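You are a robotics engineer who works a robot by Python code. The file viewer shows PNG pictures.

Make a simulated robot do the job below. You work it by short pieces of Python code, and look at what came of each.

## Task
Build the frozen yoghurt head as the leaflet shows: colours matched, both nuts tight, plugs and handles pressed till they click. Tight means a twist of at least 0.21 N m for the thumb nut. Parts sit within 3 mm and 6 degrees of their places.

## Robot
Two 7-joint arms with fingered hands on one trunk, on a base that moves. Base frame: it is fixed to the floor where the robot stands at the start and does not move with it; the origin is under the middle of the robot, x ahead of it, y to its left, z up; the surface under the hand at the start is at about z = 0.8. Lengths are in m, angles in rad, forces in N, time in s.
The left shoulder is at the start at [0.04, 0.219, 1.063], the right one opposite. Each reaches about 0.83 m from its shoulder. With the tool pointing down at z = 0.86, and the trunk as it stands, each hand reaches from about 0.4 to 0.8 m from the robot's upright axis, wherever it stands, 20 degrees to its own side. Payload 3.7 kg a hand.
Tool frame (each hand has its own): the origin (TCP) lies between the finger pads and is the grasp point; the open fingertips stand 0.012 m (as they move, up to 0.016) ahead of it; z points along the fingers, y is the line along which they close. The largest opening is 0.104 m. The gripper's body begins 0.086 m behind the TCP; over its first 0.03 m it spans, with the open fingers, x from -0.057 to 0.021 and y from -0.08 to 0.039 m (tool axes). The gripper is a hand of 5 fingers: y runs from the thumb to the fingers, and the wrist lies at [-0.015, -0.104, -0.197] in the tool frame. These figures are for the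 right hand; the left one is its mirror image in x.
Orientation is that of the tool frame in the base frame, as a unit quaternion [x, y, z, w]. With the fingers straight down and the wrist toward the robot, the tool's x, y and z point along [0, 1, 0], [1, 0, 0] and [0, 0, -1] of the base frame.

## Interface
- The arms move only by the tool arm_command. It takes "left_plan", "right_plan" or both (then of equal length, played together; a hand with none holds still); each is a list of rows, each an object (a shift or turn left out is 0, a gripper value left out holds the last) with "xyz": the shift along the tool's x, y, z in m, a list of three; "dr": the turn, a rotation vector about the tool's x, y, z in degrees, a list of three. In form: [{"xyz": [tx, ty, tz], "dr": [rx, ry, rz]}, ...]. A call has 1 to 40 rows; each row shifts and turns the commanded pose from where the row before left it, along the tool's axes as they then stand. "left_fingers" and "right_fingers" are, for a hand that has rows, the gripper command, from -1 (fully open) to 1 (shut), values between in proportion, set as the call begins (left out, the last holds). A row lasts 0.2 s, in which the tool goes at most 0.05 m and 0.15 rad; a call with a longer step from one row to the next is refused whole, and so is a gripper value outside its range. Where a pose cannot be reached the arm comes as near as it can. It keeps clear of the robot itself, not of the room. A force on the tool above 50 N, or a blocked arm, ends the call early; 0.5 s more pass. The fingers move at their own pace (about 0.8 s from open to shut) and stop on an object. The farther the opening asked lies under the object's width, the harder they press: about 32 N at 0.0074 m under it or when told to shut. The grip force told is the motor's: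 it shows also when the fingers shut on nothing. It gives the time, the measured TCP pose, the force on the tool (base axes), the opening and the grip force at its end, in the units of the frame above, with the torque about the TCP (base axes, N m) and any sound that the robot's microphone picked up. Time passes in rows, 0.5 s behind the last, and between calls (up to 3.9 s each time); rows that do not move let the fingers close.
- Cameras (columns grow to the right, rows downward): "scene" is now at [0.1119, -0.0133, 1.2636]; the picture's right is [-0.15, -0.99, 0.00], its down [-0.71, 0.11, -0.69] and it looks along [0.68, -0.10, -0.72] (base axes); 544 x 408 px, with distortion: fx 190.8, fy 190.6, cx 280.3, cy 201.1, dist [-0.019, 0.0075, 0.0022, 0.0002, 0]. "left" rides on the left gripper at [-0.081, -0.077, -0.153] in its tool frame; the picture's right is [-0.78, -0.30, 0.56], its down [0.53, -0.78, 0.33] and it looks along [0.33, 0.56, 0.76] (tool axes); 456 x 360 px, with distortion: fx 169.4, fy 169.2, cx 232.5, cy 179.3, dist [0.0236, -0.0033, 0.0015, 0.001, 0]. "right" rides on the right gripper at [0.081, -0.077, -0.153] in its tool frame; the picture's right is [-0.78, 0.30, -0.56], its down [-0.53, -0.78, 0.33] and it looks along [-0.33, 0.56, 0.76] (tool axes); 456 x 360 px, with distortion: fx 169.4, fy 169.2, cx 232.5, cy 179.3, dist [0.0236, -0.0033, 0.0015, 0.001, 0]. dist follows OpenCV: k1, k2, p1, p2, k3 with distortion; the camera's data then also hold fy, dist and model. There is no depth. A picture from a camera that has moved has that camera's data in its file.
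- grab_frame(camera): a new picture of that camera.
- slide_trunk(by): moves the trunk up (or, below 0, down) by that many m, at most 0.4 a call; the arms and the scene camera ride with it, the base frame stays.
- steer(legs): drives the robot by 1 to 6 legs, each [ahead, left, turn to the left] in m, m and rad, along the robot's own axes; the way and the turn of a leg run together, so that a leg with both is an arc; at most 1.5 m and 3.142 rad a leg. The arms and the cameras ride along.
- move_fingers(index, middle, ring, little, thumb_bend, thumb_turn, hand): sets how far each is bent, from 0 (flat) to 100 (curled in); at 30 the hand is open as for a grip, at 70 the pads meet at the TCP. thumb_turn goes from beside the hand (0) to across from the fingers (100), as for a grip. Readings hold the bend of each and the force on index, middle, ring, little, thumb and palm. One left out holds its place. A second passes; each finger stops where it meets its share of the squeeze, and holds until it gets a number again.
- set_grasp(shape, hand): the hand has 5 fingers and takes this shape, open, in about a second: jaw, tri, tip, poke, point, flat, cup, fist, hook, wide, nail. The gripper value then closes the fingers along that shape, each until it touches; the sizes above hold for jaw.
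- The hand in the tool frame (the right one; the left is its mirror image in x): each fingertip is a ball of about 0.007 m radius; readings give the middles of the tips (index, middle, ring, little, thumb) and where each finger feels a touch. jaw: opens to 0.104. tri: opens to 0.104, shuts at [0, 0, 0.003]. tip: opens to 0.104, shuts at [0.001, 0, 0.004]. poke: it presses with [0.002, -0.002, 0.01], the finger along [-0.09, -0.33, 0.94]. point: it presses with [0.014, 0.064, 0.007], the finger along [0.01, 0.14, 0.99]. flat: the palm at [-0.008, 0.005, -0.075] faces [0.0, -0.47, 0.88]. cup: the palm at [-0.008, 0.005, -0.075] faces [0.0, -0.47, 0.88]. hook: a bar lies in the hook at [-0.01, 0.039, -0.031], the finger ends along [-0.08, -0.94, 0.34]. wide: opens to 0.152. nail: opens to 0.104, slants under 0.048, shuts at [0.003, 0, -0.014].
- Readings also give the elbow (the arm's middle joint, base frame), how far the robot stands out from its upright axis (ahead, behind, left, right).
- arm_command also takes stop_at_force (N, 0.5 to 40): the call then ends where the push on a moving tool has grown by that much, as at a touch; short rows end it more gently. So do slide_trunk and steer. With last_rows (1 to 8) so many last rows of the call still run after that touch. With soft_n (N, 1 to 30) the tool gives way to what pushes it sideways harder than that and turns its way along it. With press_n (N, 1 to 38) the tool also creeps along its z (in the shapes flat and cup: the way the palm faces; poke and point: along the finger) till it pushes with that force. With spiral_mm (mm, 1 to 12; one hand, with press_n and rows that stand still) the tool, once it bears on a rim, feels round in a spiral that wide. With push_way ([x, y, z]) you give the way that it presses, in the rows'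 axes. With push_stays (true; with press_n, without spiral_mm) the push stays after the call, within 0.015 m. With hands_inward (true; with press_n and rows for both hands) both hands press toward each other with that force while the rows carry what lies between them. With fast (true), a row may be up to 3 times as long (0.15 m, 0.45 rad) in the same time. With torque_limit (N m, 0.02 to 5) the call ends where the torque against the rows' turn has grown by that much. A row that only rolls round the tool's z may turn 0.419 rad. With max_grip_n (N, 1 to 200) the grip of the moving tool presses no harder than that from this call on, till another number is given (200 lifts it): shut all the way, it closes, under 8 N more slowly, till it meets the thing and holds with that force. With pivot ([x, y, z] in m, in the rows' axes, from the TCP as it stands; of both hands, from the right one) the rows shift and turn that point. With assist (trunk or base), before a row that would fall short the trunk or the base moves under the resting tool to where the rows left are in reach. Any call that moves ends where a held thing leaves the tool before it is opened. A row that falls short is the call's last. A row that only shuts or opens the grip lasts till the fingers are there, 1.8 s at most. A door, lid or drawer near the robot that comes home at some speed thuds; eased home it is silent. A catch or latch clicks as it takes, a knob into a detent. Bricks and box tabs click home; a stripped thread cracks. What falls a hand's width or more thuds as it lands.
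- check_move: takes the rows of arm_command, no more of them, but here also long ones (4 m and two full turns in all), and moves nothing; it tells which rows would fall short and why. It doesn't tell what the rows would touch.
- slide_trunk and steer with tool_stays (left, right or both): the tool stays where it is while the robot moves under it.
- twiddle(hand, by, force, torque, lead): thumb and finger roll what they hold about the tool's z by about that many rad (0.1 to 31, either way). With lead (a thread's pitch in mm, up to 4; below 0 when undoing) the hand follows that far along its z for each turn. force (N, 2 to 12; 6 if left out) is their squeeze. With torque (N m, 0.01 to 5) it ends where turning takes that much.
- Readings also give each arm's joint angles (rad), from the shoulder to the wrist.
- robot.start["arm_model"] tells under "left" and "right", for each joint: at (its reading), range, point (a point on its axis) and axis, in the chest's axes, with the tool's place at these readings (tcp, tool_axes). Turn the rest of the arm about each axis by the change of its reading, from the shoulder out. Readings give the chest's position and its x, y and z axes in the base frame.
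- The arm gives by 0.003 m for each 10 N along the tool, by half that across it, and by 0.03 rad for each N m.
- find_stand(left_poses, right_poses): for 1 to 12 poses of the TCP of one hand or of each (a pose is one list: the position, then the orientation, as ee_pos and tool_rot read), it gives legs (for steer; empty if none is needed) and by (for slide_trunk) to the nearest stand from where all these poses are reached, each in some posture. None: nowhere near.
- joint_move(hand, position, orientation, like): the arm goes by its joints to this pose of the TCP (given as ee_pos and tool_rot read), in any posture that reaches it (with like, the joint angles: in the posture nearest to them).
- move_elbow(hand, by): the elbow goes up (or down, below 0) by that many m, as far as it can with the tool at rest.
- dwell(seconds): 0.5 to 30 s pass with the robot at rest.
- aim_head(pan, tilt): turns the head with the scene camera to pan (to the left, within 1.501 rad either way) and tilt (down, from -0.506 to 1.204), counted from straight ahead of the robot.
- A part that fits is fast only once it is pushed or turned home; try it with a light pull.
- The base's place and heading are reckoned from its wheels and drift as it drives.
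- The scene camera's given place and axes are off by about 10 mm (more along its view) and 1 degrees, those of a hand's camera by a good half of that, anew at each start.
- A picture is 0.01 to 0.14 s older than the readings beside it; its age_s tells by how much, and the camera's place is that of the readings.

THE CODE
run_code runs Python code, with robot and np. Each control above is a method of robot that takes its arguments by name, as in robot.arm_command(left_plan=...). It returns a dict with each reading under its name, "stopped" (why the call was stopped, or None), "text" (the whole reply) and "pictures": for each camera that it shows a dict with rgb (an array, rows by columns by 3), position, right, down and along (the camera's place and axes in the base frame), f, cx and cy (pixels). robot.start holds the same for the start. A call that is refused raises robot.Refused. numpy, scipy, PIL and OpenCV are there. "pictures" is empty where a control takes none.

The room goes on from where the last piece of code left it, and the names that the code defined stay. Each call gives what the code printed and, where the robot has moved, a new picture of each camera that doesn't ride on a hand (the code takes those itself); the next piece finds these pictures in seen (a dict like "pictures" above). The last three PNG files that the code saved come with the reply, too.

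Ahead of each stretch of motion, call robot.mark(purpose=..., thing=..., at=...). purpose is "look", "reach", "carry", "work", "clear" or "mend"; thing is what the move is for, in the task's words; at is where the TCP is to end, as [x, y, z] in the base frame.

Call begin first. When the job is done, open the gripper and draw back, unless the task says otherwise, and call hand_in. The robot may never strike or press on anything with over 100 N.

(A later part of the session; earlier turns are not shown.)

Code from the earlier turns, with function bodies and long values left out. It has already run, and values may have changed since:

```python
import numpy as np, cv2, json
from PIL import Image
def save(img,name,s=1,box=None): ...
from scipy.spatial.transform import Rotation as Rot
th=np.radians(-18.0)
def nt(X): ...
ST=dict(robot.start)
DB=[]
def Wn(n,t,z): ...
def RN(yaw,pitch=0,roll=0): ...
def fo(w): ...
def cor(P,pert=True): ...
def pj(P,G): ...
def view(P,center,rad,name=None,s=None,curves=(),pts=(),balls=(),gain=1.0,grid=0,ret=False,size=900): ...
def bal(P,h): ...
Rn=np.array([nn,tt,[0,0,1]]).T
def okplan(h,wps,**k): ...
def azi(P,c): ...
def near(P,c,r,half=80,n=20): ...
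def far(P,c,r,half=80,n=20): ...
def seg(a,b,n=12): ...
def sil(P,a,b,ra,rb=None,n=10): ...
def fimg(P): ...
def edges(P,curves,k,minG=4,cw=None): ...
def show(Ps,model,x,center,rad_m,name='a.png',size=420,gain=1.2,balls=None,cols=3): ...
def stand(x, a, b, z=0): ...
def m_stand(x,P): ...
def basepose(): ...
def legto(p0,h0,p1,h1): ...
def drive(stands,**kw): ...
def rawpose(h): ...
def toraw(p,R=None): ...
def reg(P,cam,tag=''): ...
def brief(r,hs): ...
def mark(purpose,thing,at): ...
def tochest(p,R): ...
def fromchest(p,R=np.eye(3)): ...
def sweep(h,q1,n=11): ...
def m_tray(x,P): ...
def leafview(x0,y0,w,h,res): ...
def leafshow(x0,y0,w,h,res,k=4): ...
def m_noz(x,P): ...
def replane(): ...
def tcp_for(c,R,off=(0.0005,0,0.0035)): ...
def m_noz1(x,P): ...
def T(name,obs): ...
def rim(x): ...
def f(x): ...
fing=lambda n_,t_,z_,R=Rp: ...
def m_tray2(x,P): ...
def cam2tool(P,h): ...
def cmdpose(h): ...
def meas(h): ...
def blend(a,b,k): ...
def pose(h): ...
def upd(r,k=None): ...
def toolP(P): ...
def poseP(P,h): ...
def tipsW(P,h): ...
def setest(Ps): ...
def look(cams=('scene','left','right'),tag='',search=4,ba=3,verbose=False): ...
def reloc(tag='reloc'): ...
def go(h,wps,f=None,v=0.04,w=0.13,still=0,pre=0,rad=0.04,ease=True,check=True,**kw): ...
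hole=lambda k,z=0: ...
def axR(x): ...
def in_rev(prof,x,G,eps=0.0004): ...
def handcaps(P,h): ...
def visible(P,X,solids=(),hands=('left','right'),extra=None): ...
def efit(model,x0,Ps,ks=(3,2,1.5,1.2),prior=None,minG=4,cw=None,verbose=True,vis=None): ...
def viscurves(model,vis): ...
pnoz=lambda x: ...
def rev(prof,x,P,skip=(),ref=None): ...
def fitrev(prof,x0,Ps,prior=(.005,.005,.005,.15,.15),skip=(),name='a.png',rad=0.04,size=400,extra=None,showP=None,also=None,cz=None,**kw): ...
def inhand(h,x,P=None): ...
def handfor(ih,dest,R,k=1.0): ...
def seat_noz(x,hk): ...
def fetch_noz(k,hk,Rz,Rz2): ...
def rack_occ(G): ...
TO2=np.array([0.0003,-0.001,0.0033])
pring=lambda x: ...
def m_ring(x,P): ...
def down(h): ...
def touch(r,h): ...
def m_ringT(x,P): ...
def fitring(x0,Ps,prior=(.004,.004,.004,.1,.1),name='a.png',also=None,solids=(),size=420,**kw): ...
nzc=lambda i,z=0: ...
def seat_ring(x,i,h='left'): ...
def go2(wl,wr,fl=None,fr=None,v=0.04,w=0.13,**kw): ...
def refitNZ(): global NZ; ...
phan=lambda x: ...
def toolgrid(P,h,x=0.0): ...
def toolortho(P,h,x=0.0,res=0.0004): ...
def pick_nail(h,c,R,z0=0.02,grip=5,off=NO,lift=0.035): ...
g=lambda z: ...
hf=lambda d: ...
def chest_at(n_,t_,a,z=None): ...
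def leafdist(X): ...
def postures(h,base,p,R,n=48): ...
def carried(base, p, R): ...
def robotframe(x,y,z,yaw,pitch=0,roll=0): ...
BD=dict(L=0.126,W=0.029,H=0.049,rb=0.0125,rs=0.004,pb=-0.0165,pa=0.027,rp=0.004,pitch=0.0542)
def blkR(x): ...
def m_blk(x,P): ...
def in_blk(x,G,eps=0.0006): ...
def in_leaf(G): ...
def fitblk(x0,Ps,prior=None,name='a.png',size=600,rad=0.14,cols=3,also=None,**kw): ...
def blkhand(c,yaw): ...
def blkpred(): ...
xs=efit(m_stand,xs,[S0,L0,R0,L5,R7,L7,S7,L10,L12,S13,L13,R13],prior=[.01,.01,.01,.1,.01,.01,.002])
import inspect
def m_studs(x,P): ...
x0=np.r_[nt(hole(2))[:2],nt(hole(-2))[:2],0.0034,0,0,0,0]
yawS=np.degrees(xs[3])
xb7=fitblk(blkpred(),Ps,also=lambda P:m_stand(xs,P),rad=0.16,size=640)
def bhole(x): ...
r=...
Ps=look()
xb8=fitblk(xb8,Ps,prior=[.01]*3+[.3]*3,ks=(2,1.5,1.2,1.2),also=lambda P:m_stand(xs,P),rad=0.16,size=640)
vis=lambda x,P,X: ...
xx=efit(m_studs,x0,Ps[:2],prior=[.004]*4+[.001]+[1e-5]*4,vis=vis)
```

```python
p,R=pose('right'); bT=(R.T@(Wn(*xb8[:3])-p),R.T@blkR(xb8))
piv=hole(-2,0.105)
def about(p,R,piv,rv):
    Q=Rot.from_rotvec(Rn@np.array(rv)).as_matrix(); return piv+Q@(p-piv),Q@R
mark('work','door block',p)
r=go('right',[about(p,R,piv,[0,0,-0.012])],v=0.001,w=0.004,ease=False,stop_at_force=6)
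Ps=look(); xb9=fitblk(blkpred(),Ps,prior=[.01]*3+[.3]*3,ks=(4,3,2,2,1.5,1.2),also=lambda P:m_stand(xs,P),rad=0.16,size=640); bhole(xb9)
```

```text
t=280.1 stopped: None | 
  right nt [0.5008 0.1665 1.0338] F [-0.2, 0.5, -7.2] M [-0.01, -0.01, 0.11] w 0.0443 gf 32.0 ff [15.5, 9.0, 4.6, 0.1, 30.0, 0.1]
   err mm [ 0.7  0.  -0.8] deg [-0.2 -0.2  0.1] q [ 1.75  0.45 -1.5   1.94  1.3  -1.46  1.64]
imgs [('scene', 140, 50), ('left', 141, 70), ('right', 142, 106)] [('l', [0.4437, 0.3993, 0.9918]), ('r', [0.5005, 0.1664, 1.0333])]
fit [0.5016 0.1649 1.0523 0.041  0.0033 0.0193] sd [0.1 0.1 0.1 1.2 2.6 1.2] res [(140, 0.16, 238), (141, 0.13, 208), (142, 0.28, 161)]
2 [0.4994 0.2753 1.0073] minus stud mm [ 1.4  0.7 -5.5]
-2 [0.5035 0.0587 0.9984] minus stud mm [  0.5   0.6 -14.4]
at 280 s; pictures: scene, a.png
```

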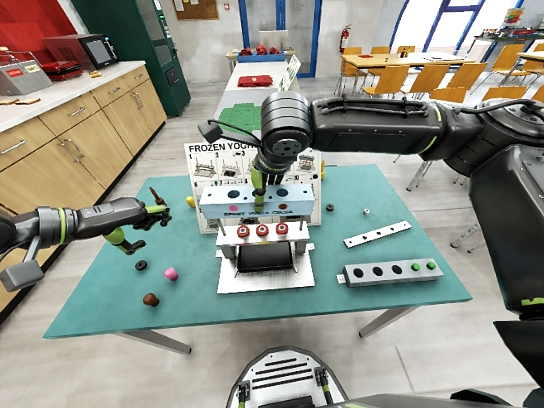

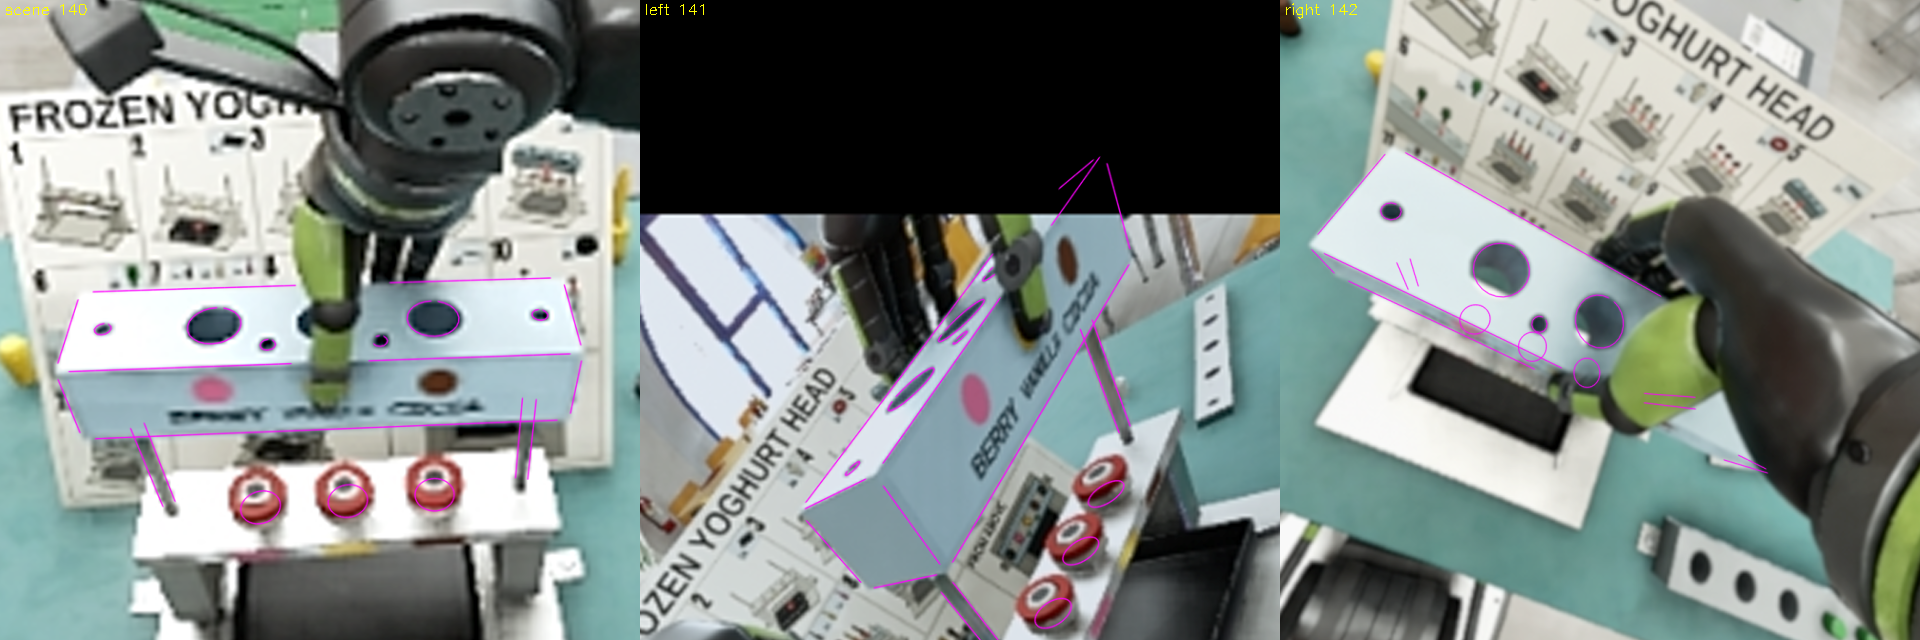

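```python
p,R=pose('right'); bT=(R.T@(Wn(*xb9[:3])-p),R.T@blkR(xb9))
bias=Rn@np.array([0.0005,0.0002,0])
mark('carry','door block',blkhand(hole(0,0.066),yawS)[0])
r=go('right',[blkhand(hole(0,0.142)+bias,yawS)+(0.002,),blkhand(hole(0,0.063)+bias,yawS)],v=0.005,w=0.015,stop_at_force=6,ease=False)
print(blkpred())
Ps=look(); xb10=fitblk(blkpred(),Ps,prior=[.01]*3+[.3]*3,ks=(4,3,2,2,1.5,1.2),also=lambda P:m_stand(xs,P),rad=0.16,size=640); bhole(xb10)
```

```text
t=284.8 stopped: stopped in row 19 (right hand): the force on the tool changed by as much as was asked; the commanded pose now lies on the row's line, as far along as the tool got | 
  right nt [0.5005 0.1677 0.9492] F [-2.3, -0.2, -3.7] M [0.01, -0.04, 0.03] w 0.0441 gf 32.0 ff [15.8, 9.1, 4.3, 0.0, 31.2, 0.0]
   err mm [0.6 0.5 5.4] deg [ 0.1 -0.1 -0.1] q [ 1.61  0.43 -1.62  1.96  1.1  -1.4   1.7 ]
[ 0.5015  0.167   0.9683  0.0018 -0.002   0.0224]
imgs [('scene', 143, 57), ('left', 144, 86), ('right', 145, 102)] [('l', [0.4435, 0.3993, 0.9918]), ('r', [0.5005, 0.1676, 0.9483])]
fit [ 0.5013  0.1672  0.967  -0.0017  0.0084  0.0212] sd [0.1 0.1 0.1 1.6 3.  1.2] res [(143, 0.14, 237), (144, 0.14, 227), (145, 0.3, 159)]
2 [0.4986 0.2755 0.9173] minus stud mm [  0.6   0.9 -95.6]
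-2 [0.5032 0.0587 0.9176] minus stud mm [  0.2   0.6 -95.2]
at 285 s; pictures: scene, a.png
```

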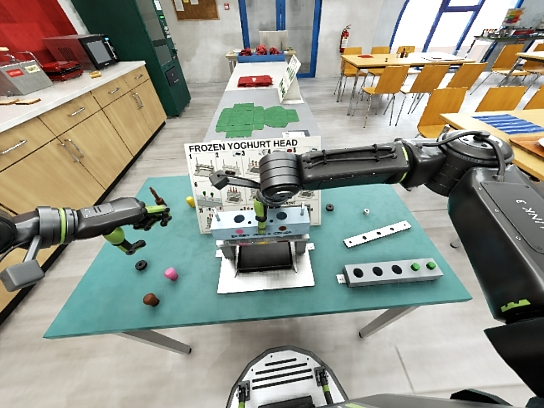

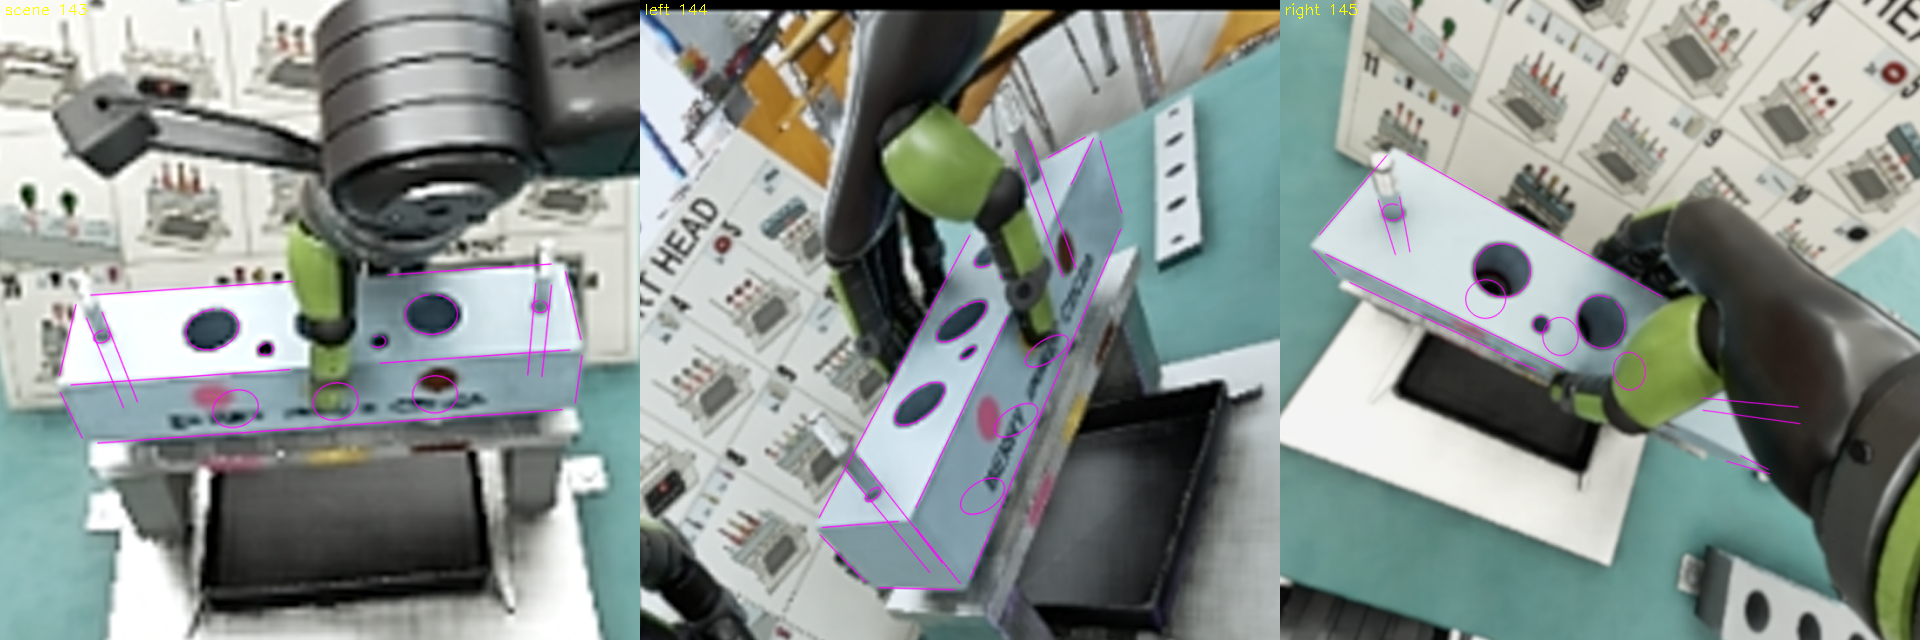

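```python
pl1=Wn(0.400,-0.252,0.84); pl2=Wn(0.401,-0.297,0.84)
def bestviews(X,k=8,ids=None,maxd=9):
    out=[]
    for P in (DB if ids is None else [DB[i] for i in ids]):
        Q=cor(P); d=X-Q['position']
        if d@Q['along']<0.05: continue
        uv=pj(Q,X); H_,W_=Q['rgb'].shape[:2]
        if not(8<uv[0]<W_-8 and 8<uv[1]<H_-8): continue
        if not visible(Q,X[None],extra=in_leaf)[0]: continue
        out.append((float(np.round(d@Q['along']/Q['f']*1000,2)),P['id'],P['cam']))
    return sorted(out)[:k]
bv=bestviews((pl1+pl2)/2,12); print(bv)
ims=[view(DB[i],(pl1+pl2)/2,int(50/s_)+1,size=480,ret=True,gain=1.2) for s_,i,c in bv[:8]]
ims=[cv2.resize(a,(480,480)) for a in ims]; Image.fromarray(np.vstack([np.hstack(ims[:4]),np.hstack(ims[4:8])])).save('a.png')
save(DB[95]['rgb'],'b.png',3)
```

```text
[(1.2, 74, 'right'), (1.34, 65, 'right'), (1.44, 18, 'right'), (1.46, 52, 'right'), (1.64, 45, 'right'), (1.66, 59, 'right'), (1.66, 62, 'right'), (1.67, 35, 'right'), (1.67, 92, 'right'), (1.67, 96, 'right'), (1.67, 103, 'right'), (1.67, 108, 'right')]
at 285 s; pictures: a.png, b.png
```

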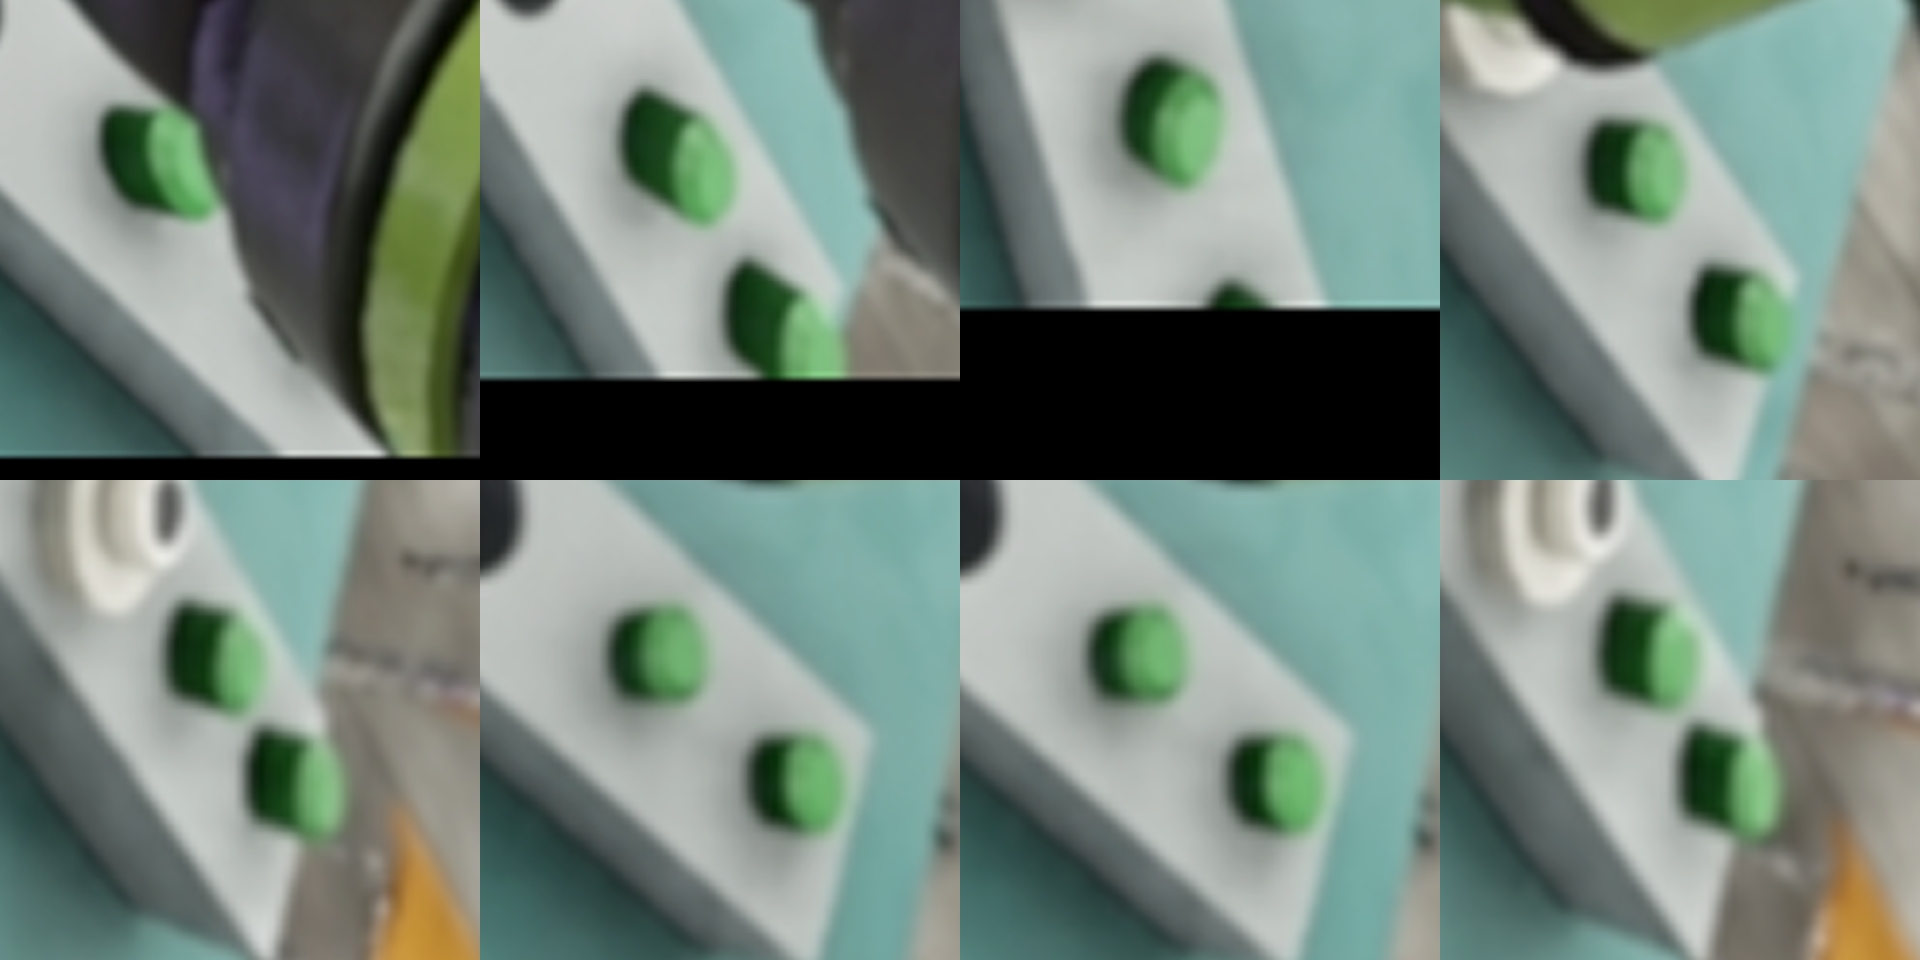

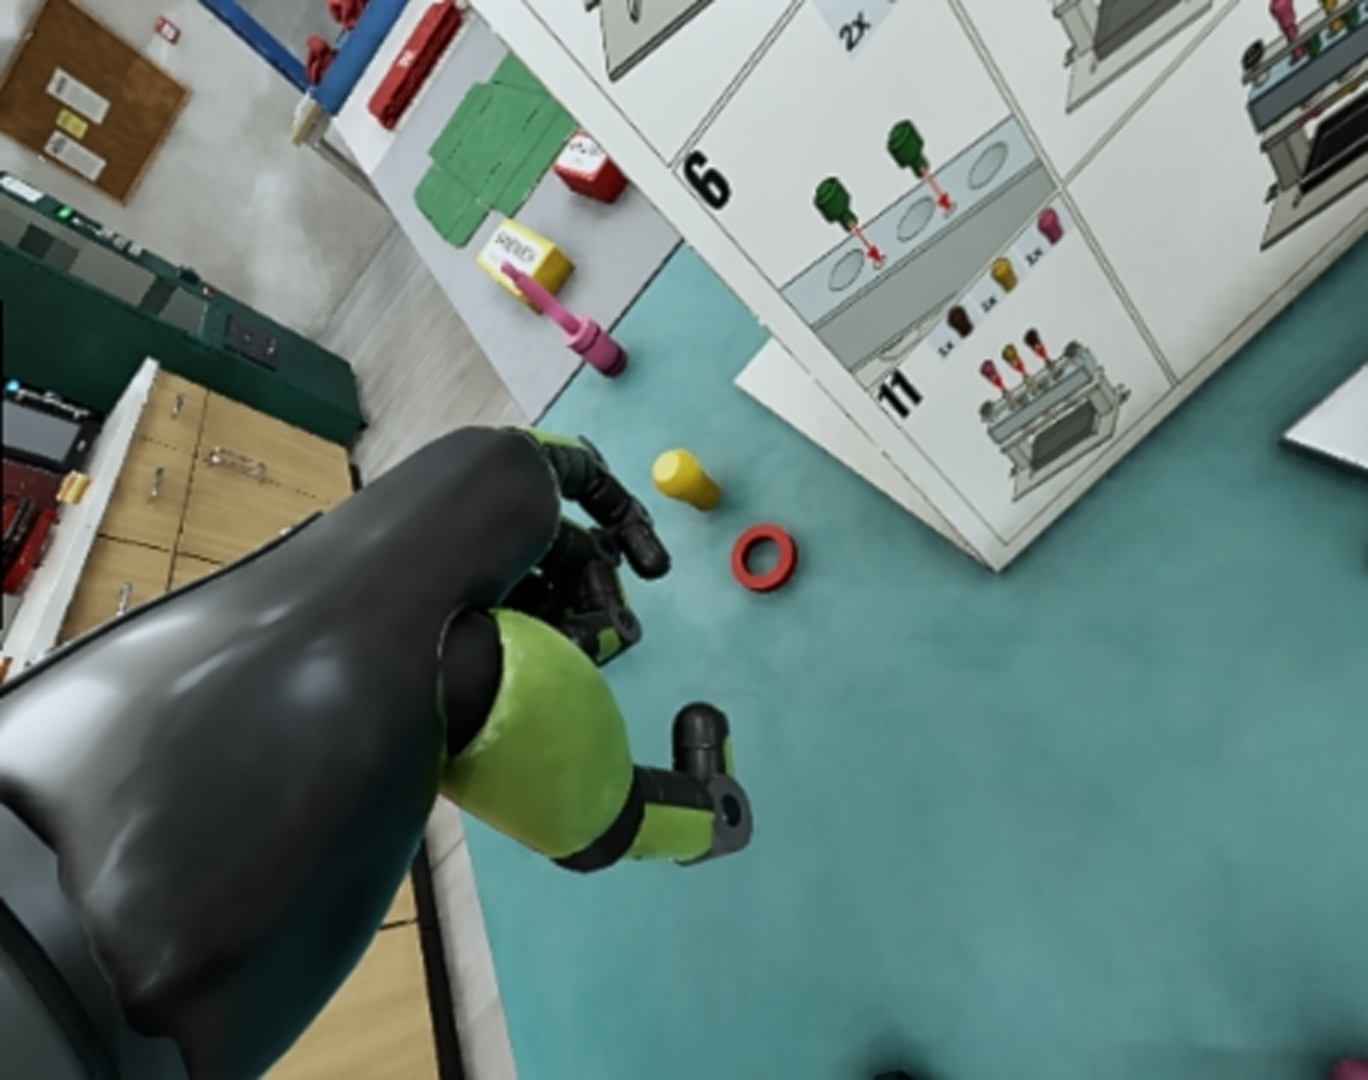

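```python
pplug=lambda x:[(0,0),(x[5]-x[7],0),(x[5],-x[7]),(x[5],-x[6]),(0,-x[6])]
Pp=[DB[i] for i in (65,18,52,45,59,35,143)]
xp1=fitrev(pplug,[0.400,-0.252,0.846,0,0,0.0085,0.0125,0.0015],Pp,prior=[.005,.005,.005,1e-4,1e-4,.002,.004,.001],name='a.png',rad=0.025)
xp2=fitrev(pplug,[0.401,-0.297,0.846,0,0,0.0085,0.0125,0.0015],[DB[i] for i in (52,45,59,35,143)],prior=[.005,.005,.005,1e-4,1e-4,.002,.004,.001],name='b.png',rad=0.025)
view(DB[95],(290,60),32,'c.png',gain=1.3)
```

```text
fit [ 0.4    -0.2509  0.8471 -0.     -0.      0.0088  0.0119 -0.    ] sd [0.2 0.3 0.3 0.1 0.1 0.1 0.2 0.1] res [(65, 0.25, 62), (18, 0.14, 61), (52, 0.22, 31), (45, 0.29, 62), (59, 0.12, 37), (35, 0.42, 62), (143, 0.16, 62)]
fit [ 0.4011 -0.2963  0.8467 -0.     -0.      0.0087  0.0117  0.    ] sd [0.2 0.5 0.4 0.1 0.1 0.1 0.3 0.2] res [(52, 0.17, 62), (45, 0.31, 59), (59, 0.13, 62), (35, 0.56, 61), (143, 0.22, 62)]
c.png img 95 x0,y0,s 258 28 14
at 285 s; pictures: a.png, b.png, c.png
```

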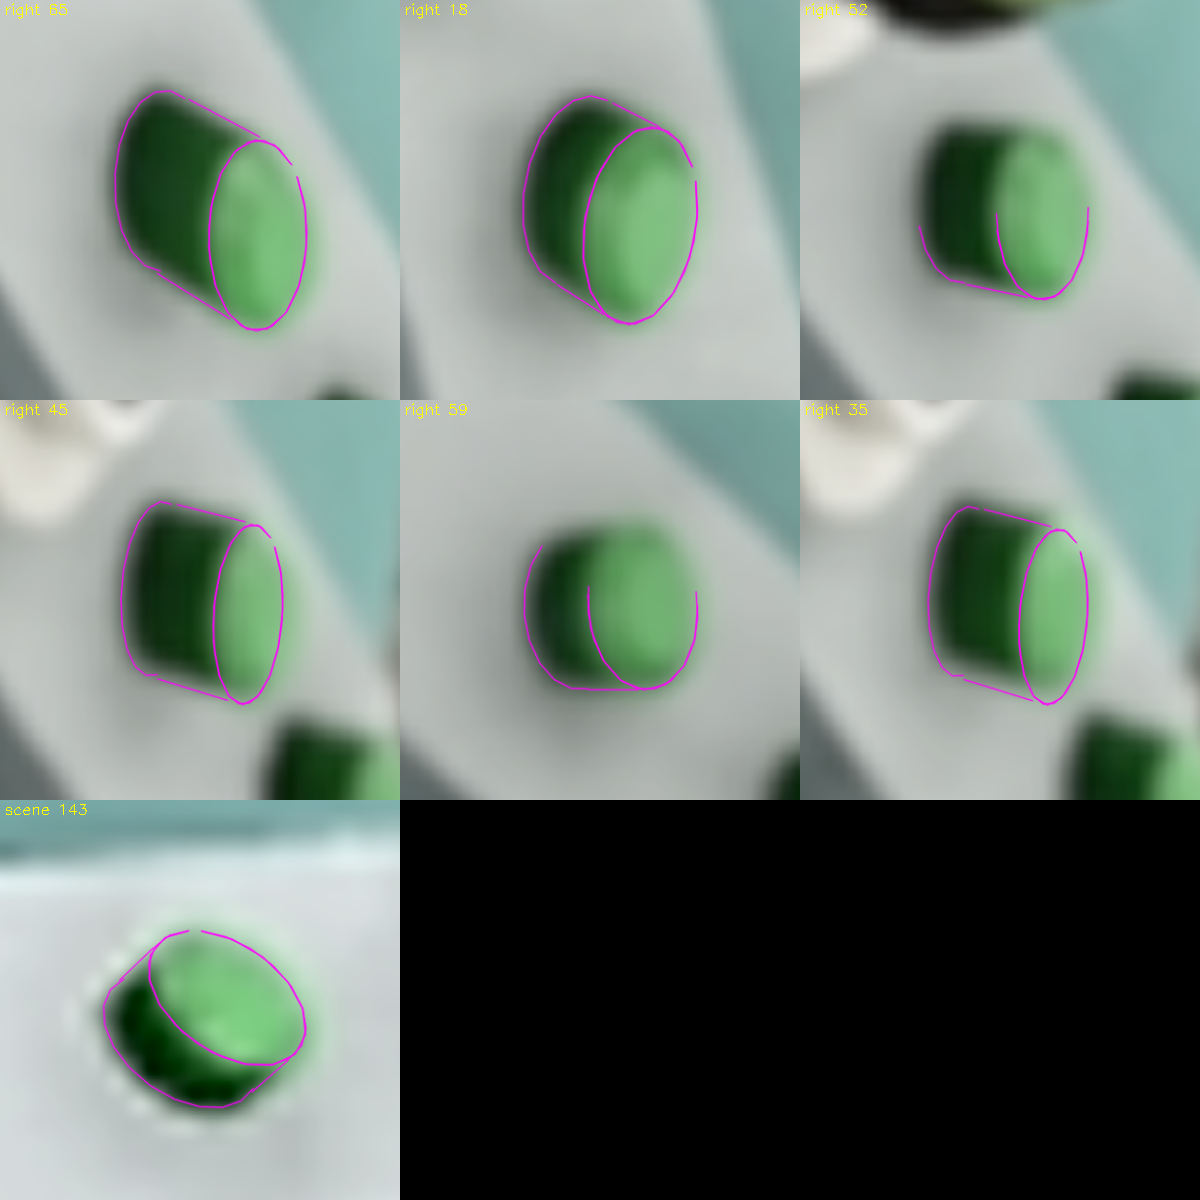

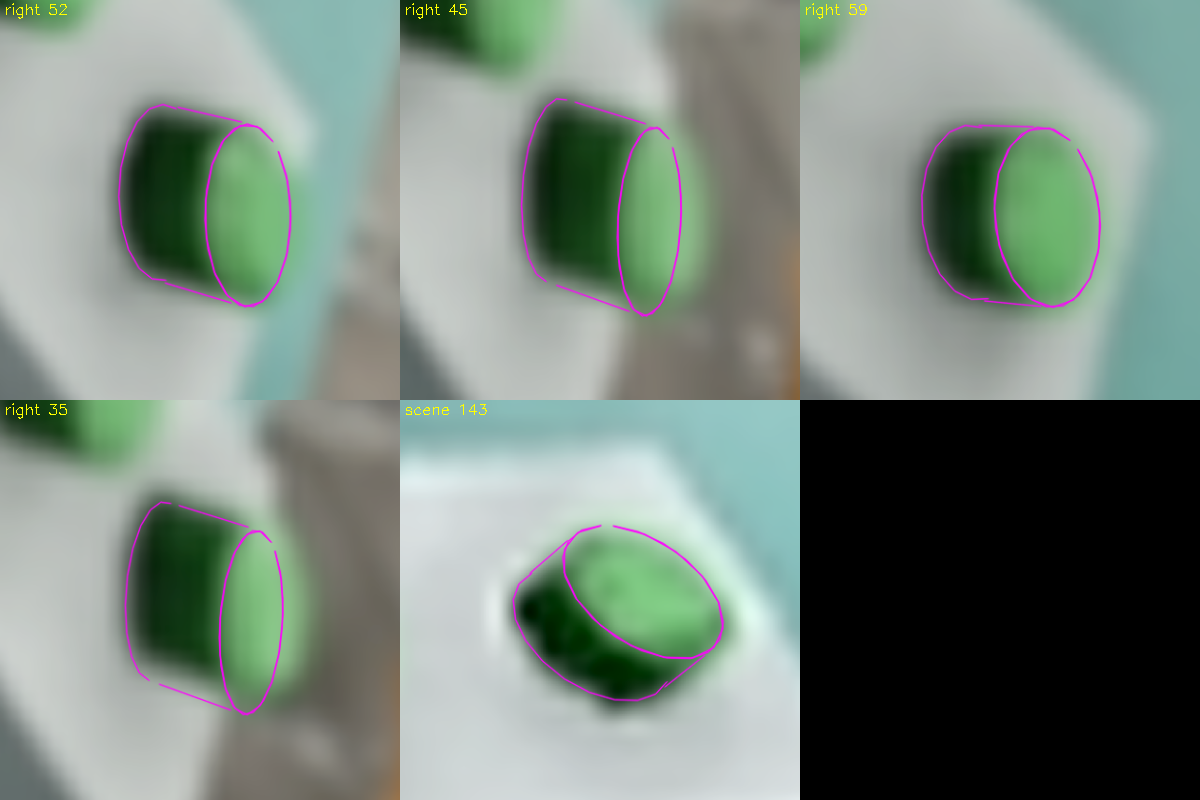

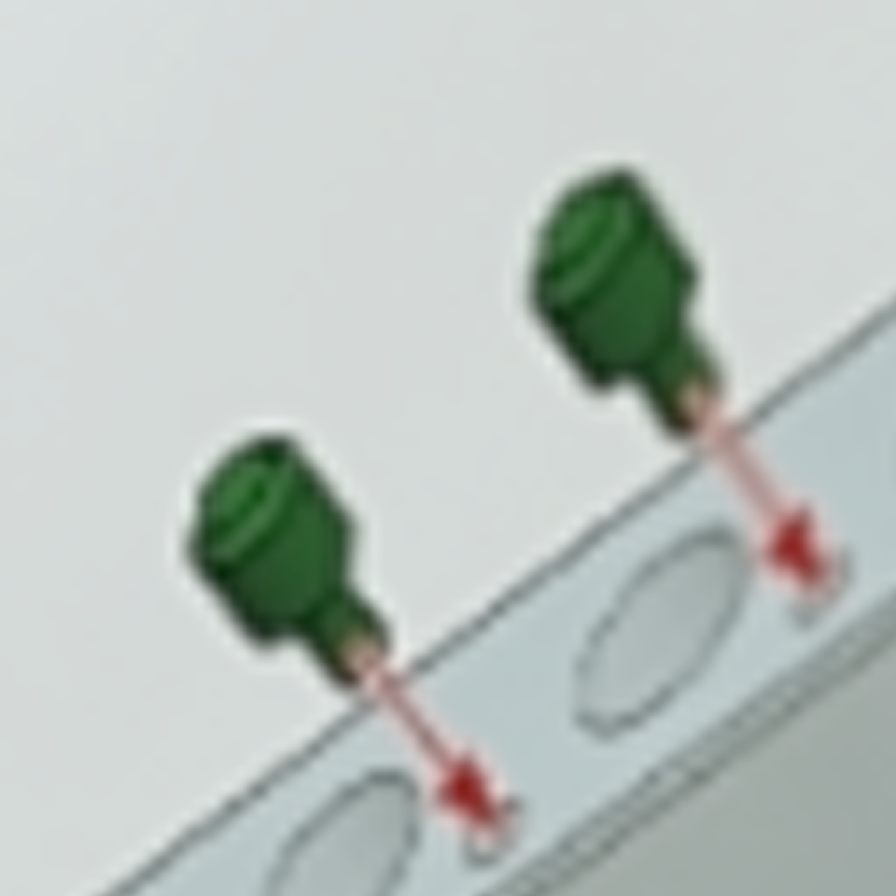

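```python
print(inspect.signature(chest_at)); p0_,h0_=basepose(); B5=(nt(p0_)[0],nt(p0_)[1],np.degrees(h0_-th)); print(B5, ST['right_joint angles'],[k for k in ST.keys()])
xB=xb10.copy()
def bpt(b,a,z=0): return Wn(*xB[:3])+Rn@Rot.from_euler('z',xB[5]).as_matrix()@np.array([b,a,z])
def rep(h,base,p,R):
    o_=postures(h,base,p,R)
    if not o_: return 'none'
    return 'n=%d d=%.2f leaf=%.2f elbz %.2f..%.2f'%(len(o_),o_[0][3],max(a[2] for a in o_),min(a[1][2] for a in o_),max(a[1][2] for a in o_))
for yaw in(-30,-15,0,15,30,45):
    R=RN(yaw)
    print(yaw,[rep('right',B5,p,R) for p in (Wn(0.4,-0.251,0.846),Wn(0.4,-0.296,0.846),bpt(-0.015,0.027,0.012),bpt(-0.015,-0.027,0.05))])
```

```text
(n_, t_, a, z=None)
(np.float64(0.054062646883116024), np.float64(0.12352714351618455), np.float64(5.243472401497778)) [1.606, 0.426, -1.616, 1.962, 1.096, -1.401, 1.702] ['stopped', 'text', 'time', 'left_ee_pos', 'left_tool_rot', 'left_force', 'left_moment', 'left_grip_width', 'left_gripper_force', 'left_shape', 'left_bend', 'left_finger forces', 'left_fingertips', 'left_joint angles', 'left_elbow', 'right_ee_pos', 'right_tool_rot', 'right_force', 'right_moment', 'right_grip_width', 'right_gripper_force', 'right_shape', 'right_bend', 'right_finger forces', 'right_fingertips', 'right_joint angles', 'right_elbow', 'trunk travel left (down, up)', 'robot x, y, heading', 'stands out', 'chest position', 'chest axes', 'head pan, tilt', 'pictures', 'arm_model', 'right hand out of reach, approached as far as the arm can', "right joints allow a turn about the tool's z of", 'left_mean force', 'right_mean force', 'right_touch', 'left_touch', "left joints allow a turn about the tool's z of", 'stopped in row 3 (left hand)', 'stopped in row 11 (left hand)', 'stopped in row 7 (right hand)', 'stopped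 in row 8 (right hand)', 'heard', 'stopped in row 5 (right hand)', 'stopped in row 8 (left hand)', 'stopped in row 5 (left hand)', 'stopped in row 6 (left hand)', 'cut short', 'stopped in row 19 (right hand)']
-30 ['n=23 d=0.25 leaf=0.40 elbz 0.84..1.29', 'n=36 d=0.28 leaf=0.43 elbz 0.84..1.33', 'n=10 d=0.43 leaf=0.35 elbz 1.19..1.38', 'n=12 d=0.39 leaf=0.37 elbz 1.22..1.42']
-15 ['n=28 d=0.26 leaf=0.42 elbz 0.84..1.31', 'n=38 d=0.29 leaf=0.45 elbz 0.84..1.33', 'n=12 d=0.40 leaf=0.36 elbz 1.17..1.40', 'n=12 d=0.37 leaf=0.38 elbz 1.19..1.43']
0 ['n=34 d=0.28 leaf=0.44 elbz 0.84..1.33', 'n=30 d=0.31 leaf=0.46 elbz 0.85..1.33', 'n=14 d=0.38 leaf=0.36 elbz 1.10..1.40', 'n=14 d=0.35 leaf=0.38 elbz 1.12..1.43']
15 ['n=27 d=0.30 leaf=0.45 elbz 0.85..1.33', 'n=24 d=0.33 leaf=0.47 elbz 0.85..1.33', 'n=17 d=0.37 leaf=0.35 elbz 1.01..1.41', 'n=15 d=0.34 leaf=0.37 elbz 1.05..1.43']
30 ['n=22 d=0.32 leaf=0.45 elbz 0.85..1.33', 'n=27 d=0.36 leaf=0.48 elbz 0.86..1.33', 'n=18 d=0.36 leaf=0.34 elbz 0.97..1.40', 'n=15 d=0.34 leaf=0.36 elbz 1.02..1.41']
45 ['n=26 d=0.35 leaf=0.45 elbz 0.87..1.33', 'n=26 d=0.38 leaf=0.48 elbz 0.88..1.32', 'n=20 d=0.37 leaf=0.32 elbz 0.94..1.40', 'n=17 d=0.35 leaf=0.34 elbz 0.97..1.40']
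at 285 s; pictures: none, as the robot has not moved
```

```python
p,R=pose('right'); RP=RN(15)
mark('clear','door block',p+[0,0,0.09])
r=go('right',[],f=fo(0.08),still=3)
c1=Wn(xp1[0],xp1[1],0.8435)
mark('reach','green plug',tcp_for(c1,RP,TO2))
wps=[(p+[0,0,0.115],R,0.04),(Wn(0.44,-0.12,1.04),RN(10,-5,4),0.08),(tcp_for(c1+[0,0,0.07],RP,TO2),RP)]
r=go('right',wps)
r=upd(robot.set_grasp(shape='tip',hand='right'))
Ps=look()
xb11=fitblk(xb10,Ps[:2],prior=[.01]*3+[.3]*3,also=lambda P:m_stand(xs,P),rad=0.16,size=640,name='b.png'); bhole(xb11)
xp1=fitrev(pplug,xp1,[Ps[0],Ps[2]],prior=[.005,.005,.0005,1e-4,1e-4,1e-5,1e-5,1e-5],name='a.png',rad=0.025)
save(Ps[2]['rgb'],'c.png',3)
```

```text
t=286.1 stopped: None | 
  right nt [0.5004 0.1674 0.9484] F [-0.6, -0.1, -0.6] M [-0.01, 0.02, 0.03] w 0.0779 gf 0.1 ff [0.1, 0.0, 0.0, 0.0, 0.0, 0.0]
t=290.4 stopped: None | 
  right nt [ 0.4005 -0.2503  0.9156] F [1.0, -0.4, -0.1] M [-0.01, 0.0, 0.03] w 0.0777 gf 0.0 ff [0.0, 0.0, 0.0, 0.1, 0.0, 0.0]
   err mm [-1.2  1.5 -2.3] deg [ 0.2  0.2 -0.3] q [ 1.5   1.99 -1.7   2.35  1.3  -0.78  0.27]
imgs [('scene', 146, 121), ('left', 147, 99), ('right', 148, 13)] [('l', [0.4418, 0.398, 0.9929]), ('r', [0.3995, -0.2501, 0.9152])]
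fit [ 0.5001  0.1667  0.9669 -0.0018 -0.0036  0.0227] sd [0.2 0.2 0.2 1.6 3.8 1.7] res [(146, 0.14, 275), (147, 0.11, 288)]
2 [0.4979 0.275  0.9172] minus stud mm [ -0.1   0.5 -95.7]
-2 [0.5028 0.0583 0.9176] minus stud mm [ -0.2   0.2 -95.3]
fit [ 0.3992 -0.2508  0.8474 -0.     -0.      0.0088  0.0119 -0.    ] sd [0.2 0.2 0.4 0.1 0.1 0.  0.  0. ] res [(146, 0.13, 70), (148, 0.07, 70)]
at 291 s; pictures: scene, b.png, a.png, c.png
```

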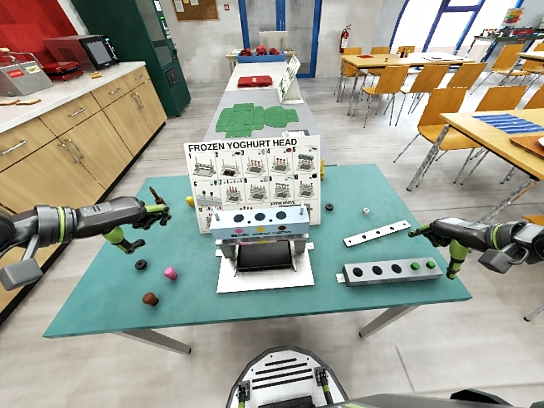

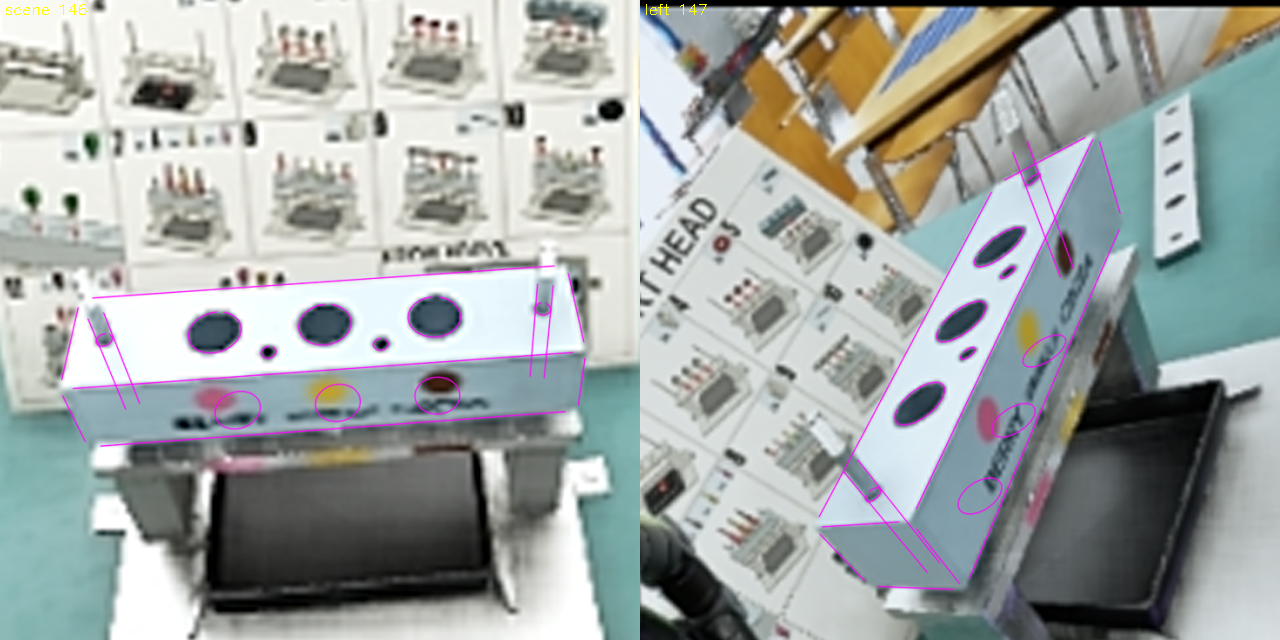

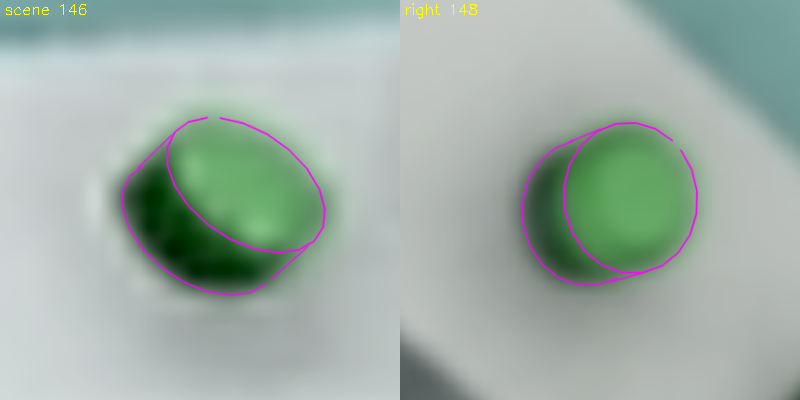

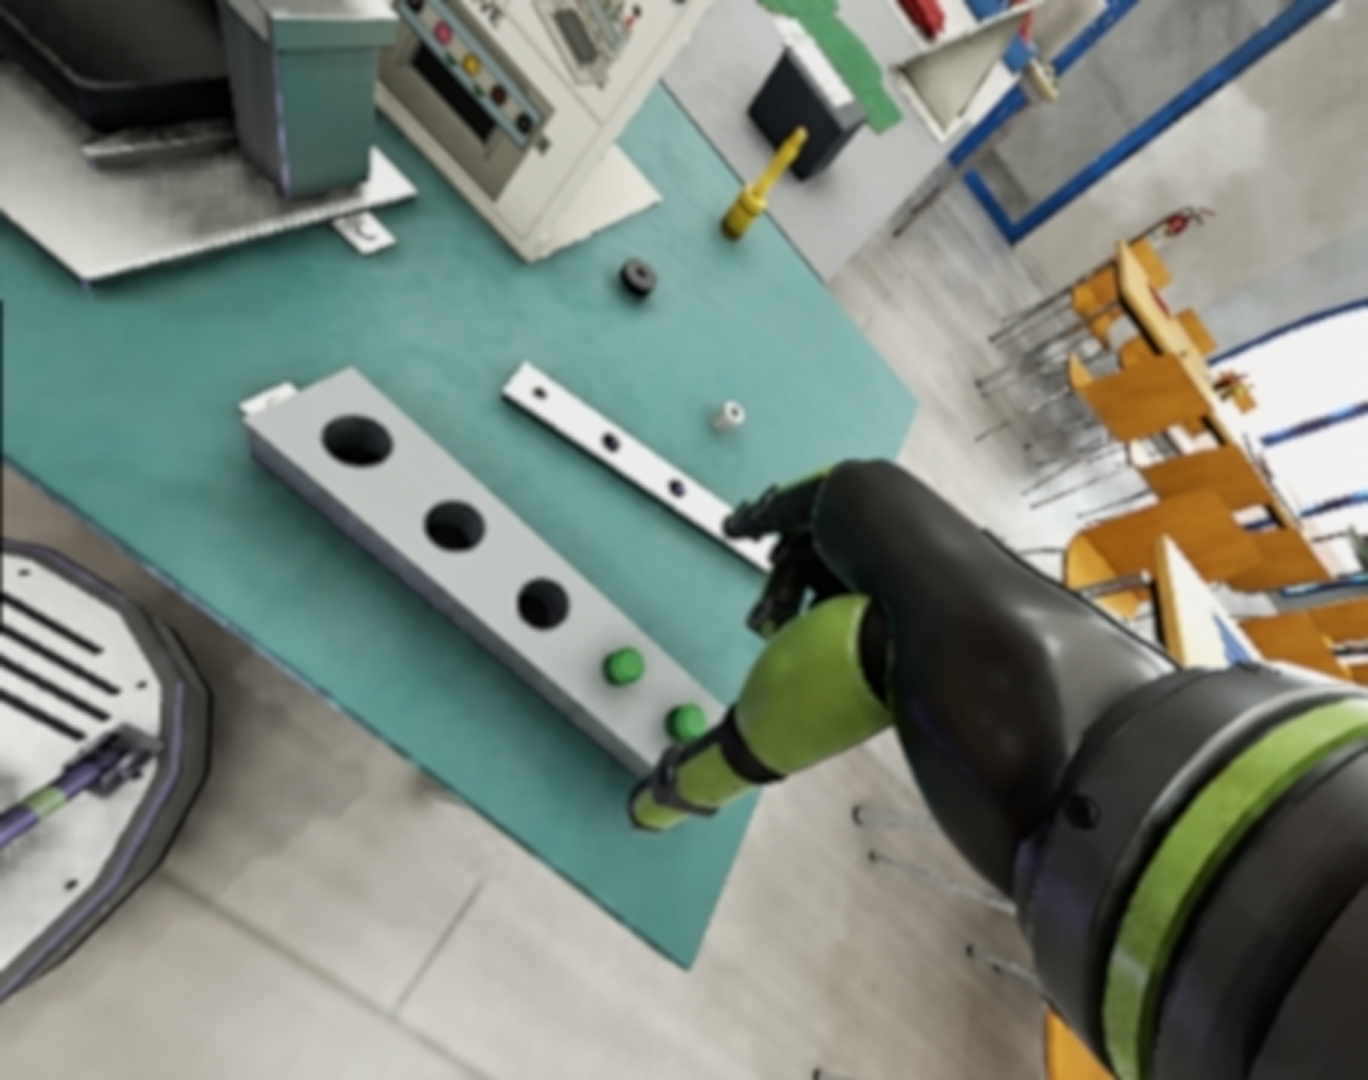

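```python
xB=xb11.copy(); xB[3:5]=0
print('elbow',nt(ST['right_elbow']))
c1=Wn(xp1[0],xp1[1],0.8435)
back=[(tcp_for(c1,RP,TO2),RP,0.001),(tcp_for(c1+[0,0,0.08],RP,TO2),RP,0.04),(Wn(0.44,-0.08,1.05),RP,0.08),(bpt(-0.015,0.027,0.075),RP,0.03),(bpt(-0.015,0.027,0.01),RP)]
print(okplan('right',back))
r=go('right',[(tcp_for(c1+[0,0,0.02],RP,TO2),RP,0.004),(tcp_for(c1,RP,TO2),RP)],f=fo(0.03),v=0.015)
print(r['right_fingertips'])
Ps=look(('scene','right'))
x_=fitrev(pplug,xp1,Ps,prior=[.005,.005,.0005,1e-4,1e-4,1e-5,1e-5,1e-5],name=None)
T=tipsW(Ps[1],'right'); print('mid',nt((T[0]+T[4])/2),nt(T[0]),nt(T[4]))
show(Ps,lambda x,P:rev(pplug(x),x,P,(),pplug(x)),x_,c1,0.04,'a.png',size=600,balls='right')
```

```text
elbow [ 0.0373 -0.401   1.1613]
every row is in reach
t=293.0 stopped: None | 
  right nt [ 0.4008 -0.2509  0.8463] F [1.1, -0.1, 0.3] M [0.02, -0.01, 0.01] w 0.0298 gf 0.1 ff [0.1, 0.0, 0.0, 0.0, 0.0, 0.0]
   err mm [ 1.1 -0.1 -0.9] deg [0.2 0.2 0.4] q [ 1.47  1.92 -1.94  2.27  1.04 -0.58  0.39]
[[0.0, 0.0203, 0.0028], [-0.0086, -0.0033, -0.0479], [-0.0252, -0.0067, -0.0564], [-0.0362, -0.0079, -0.0621], [0.0, -0.0214, 0.0016]]
imgs [('scene', 149, 120), ('right', 150, 4)] [('r', [0.4011, -0.2512, 0.8464])]
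fit [ 0.3997 -0.2503  0.8475 -0.     -0.      0.0088  0.0119 -0.    ] sd [0.3 0.2 0.4 0.1 0.1 0.  0.  0. ] res [(149, 0.24, 70), (150, 0.19, 61)]
mid [ 0.4009 -0.2517  0.8442] [ 0.421  -0.2463  0.8435] [ 0.3807 -0.2572  0.8449]
at 293 s; pictures: scene, a.png
```

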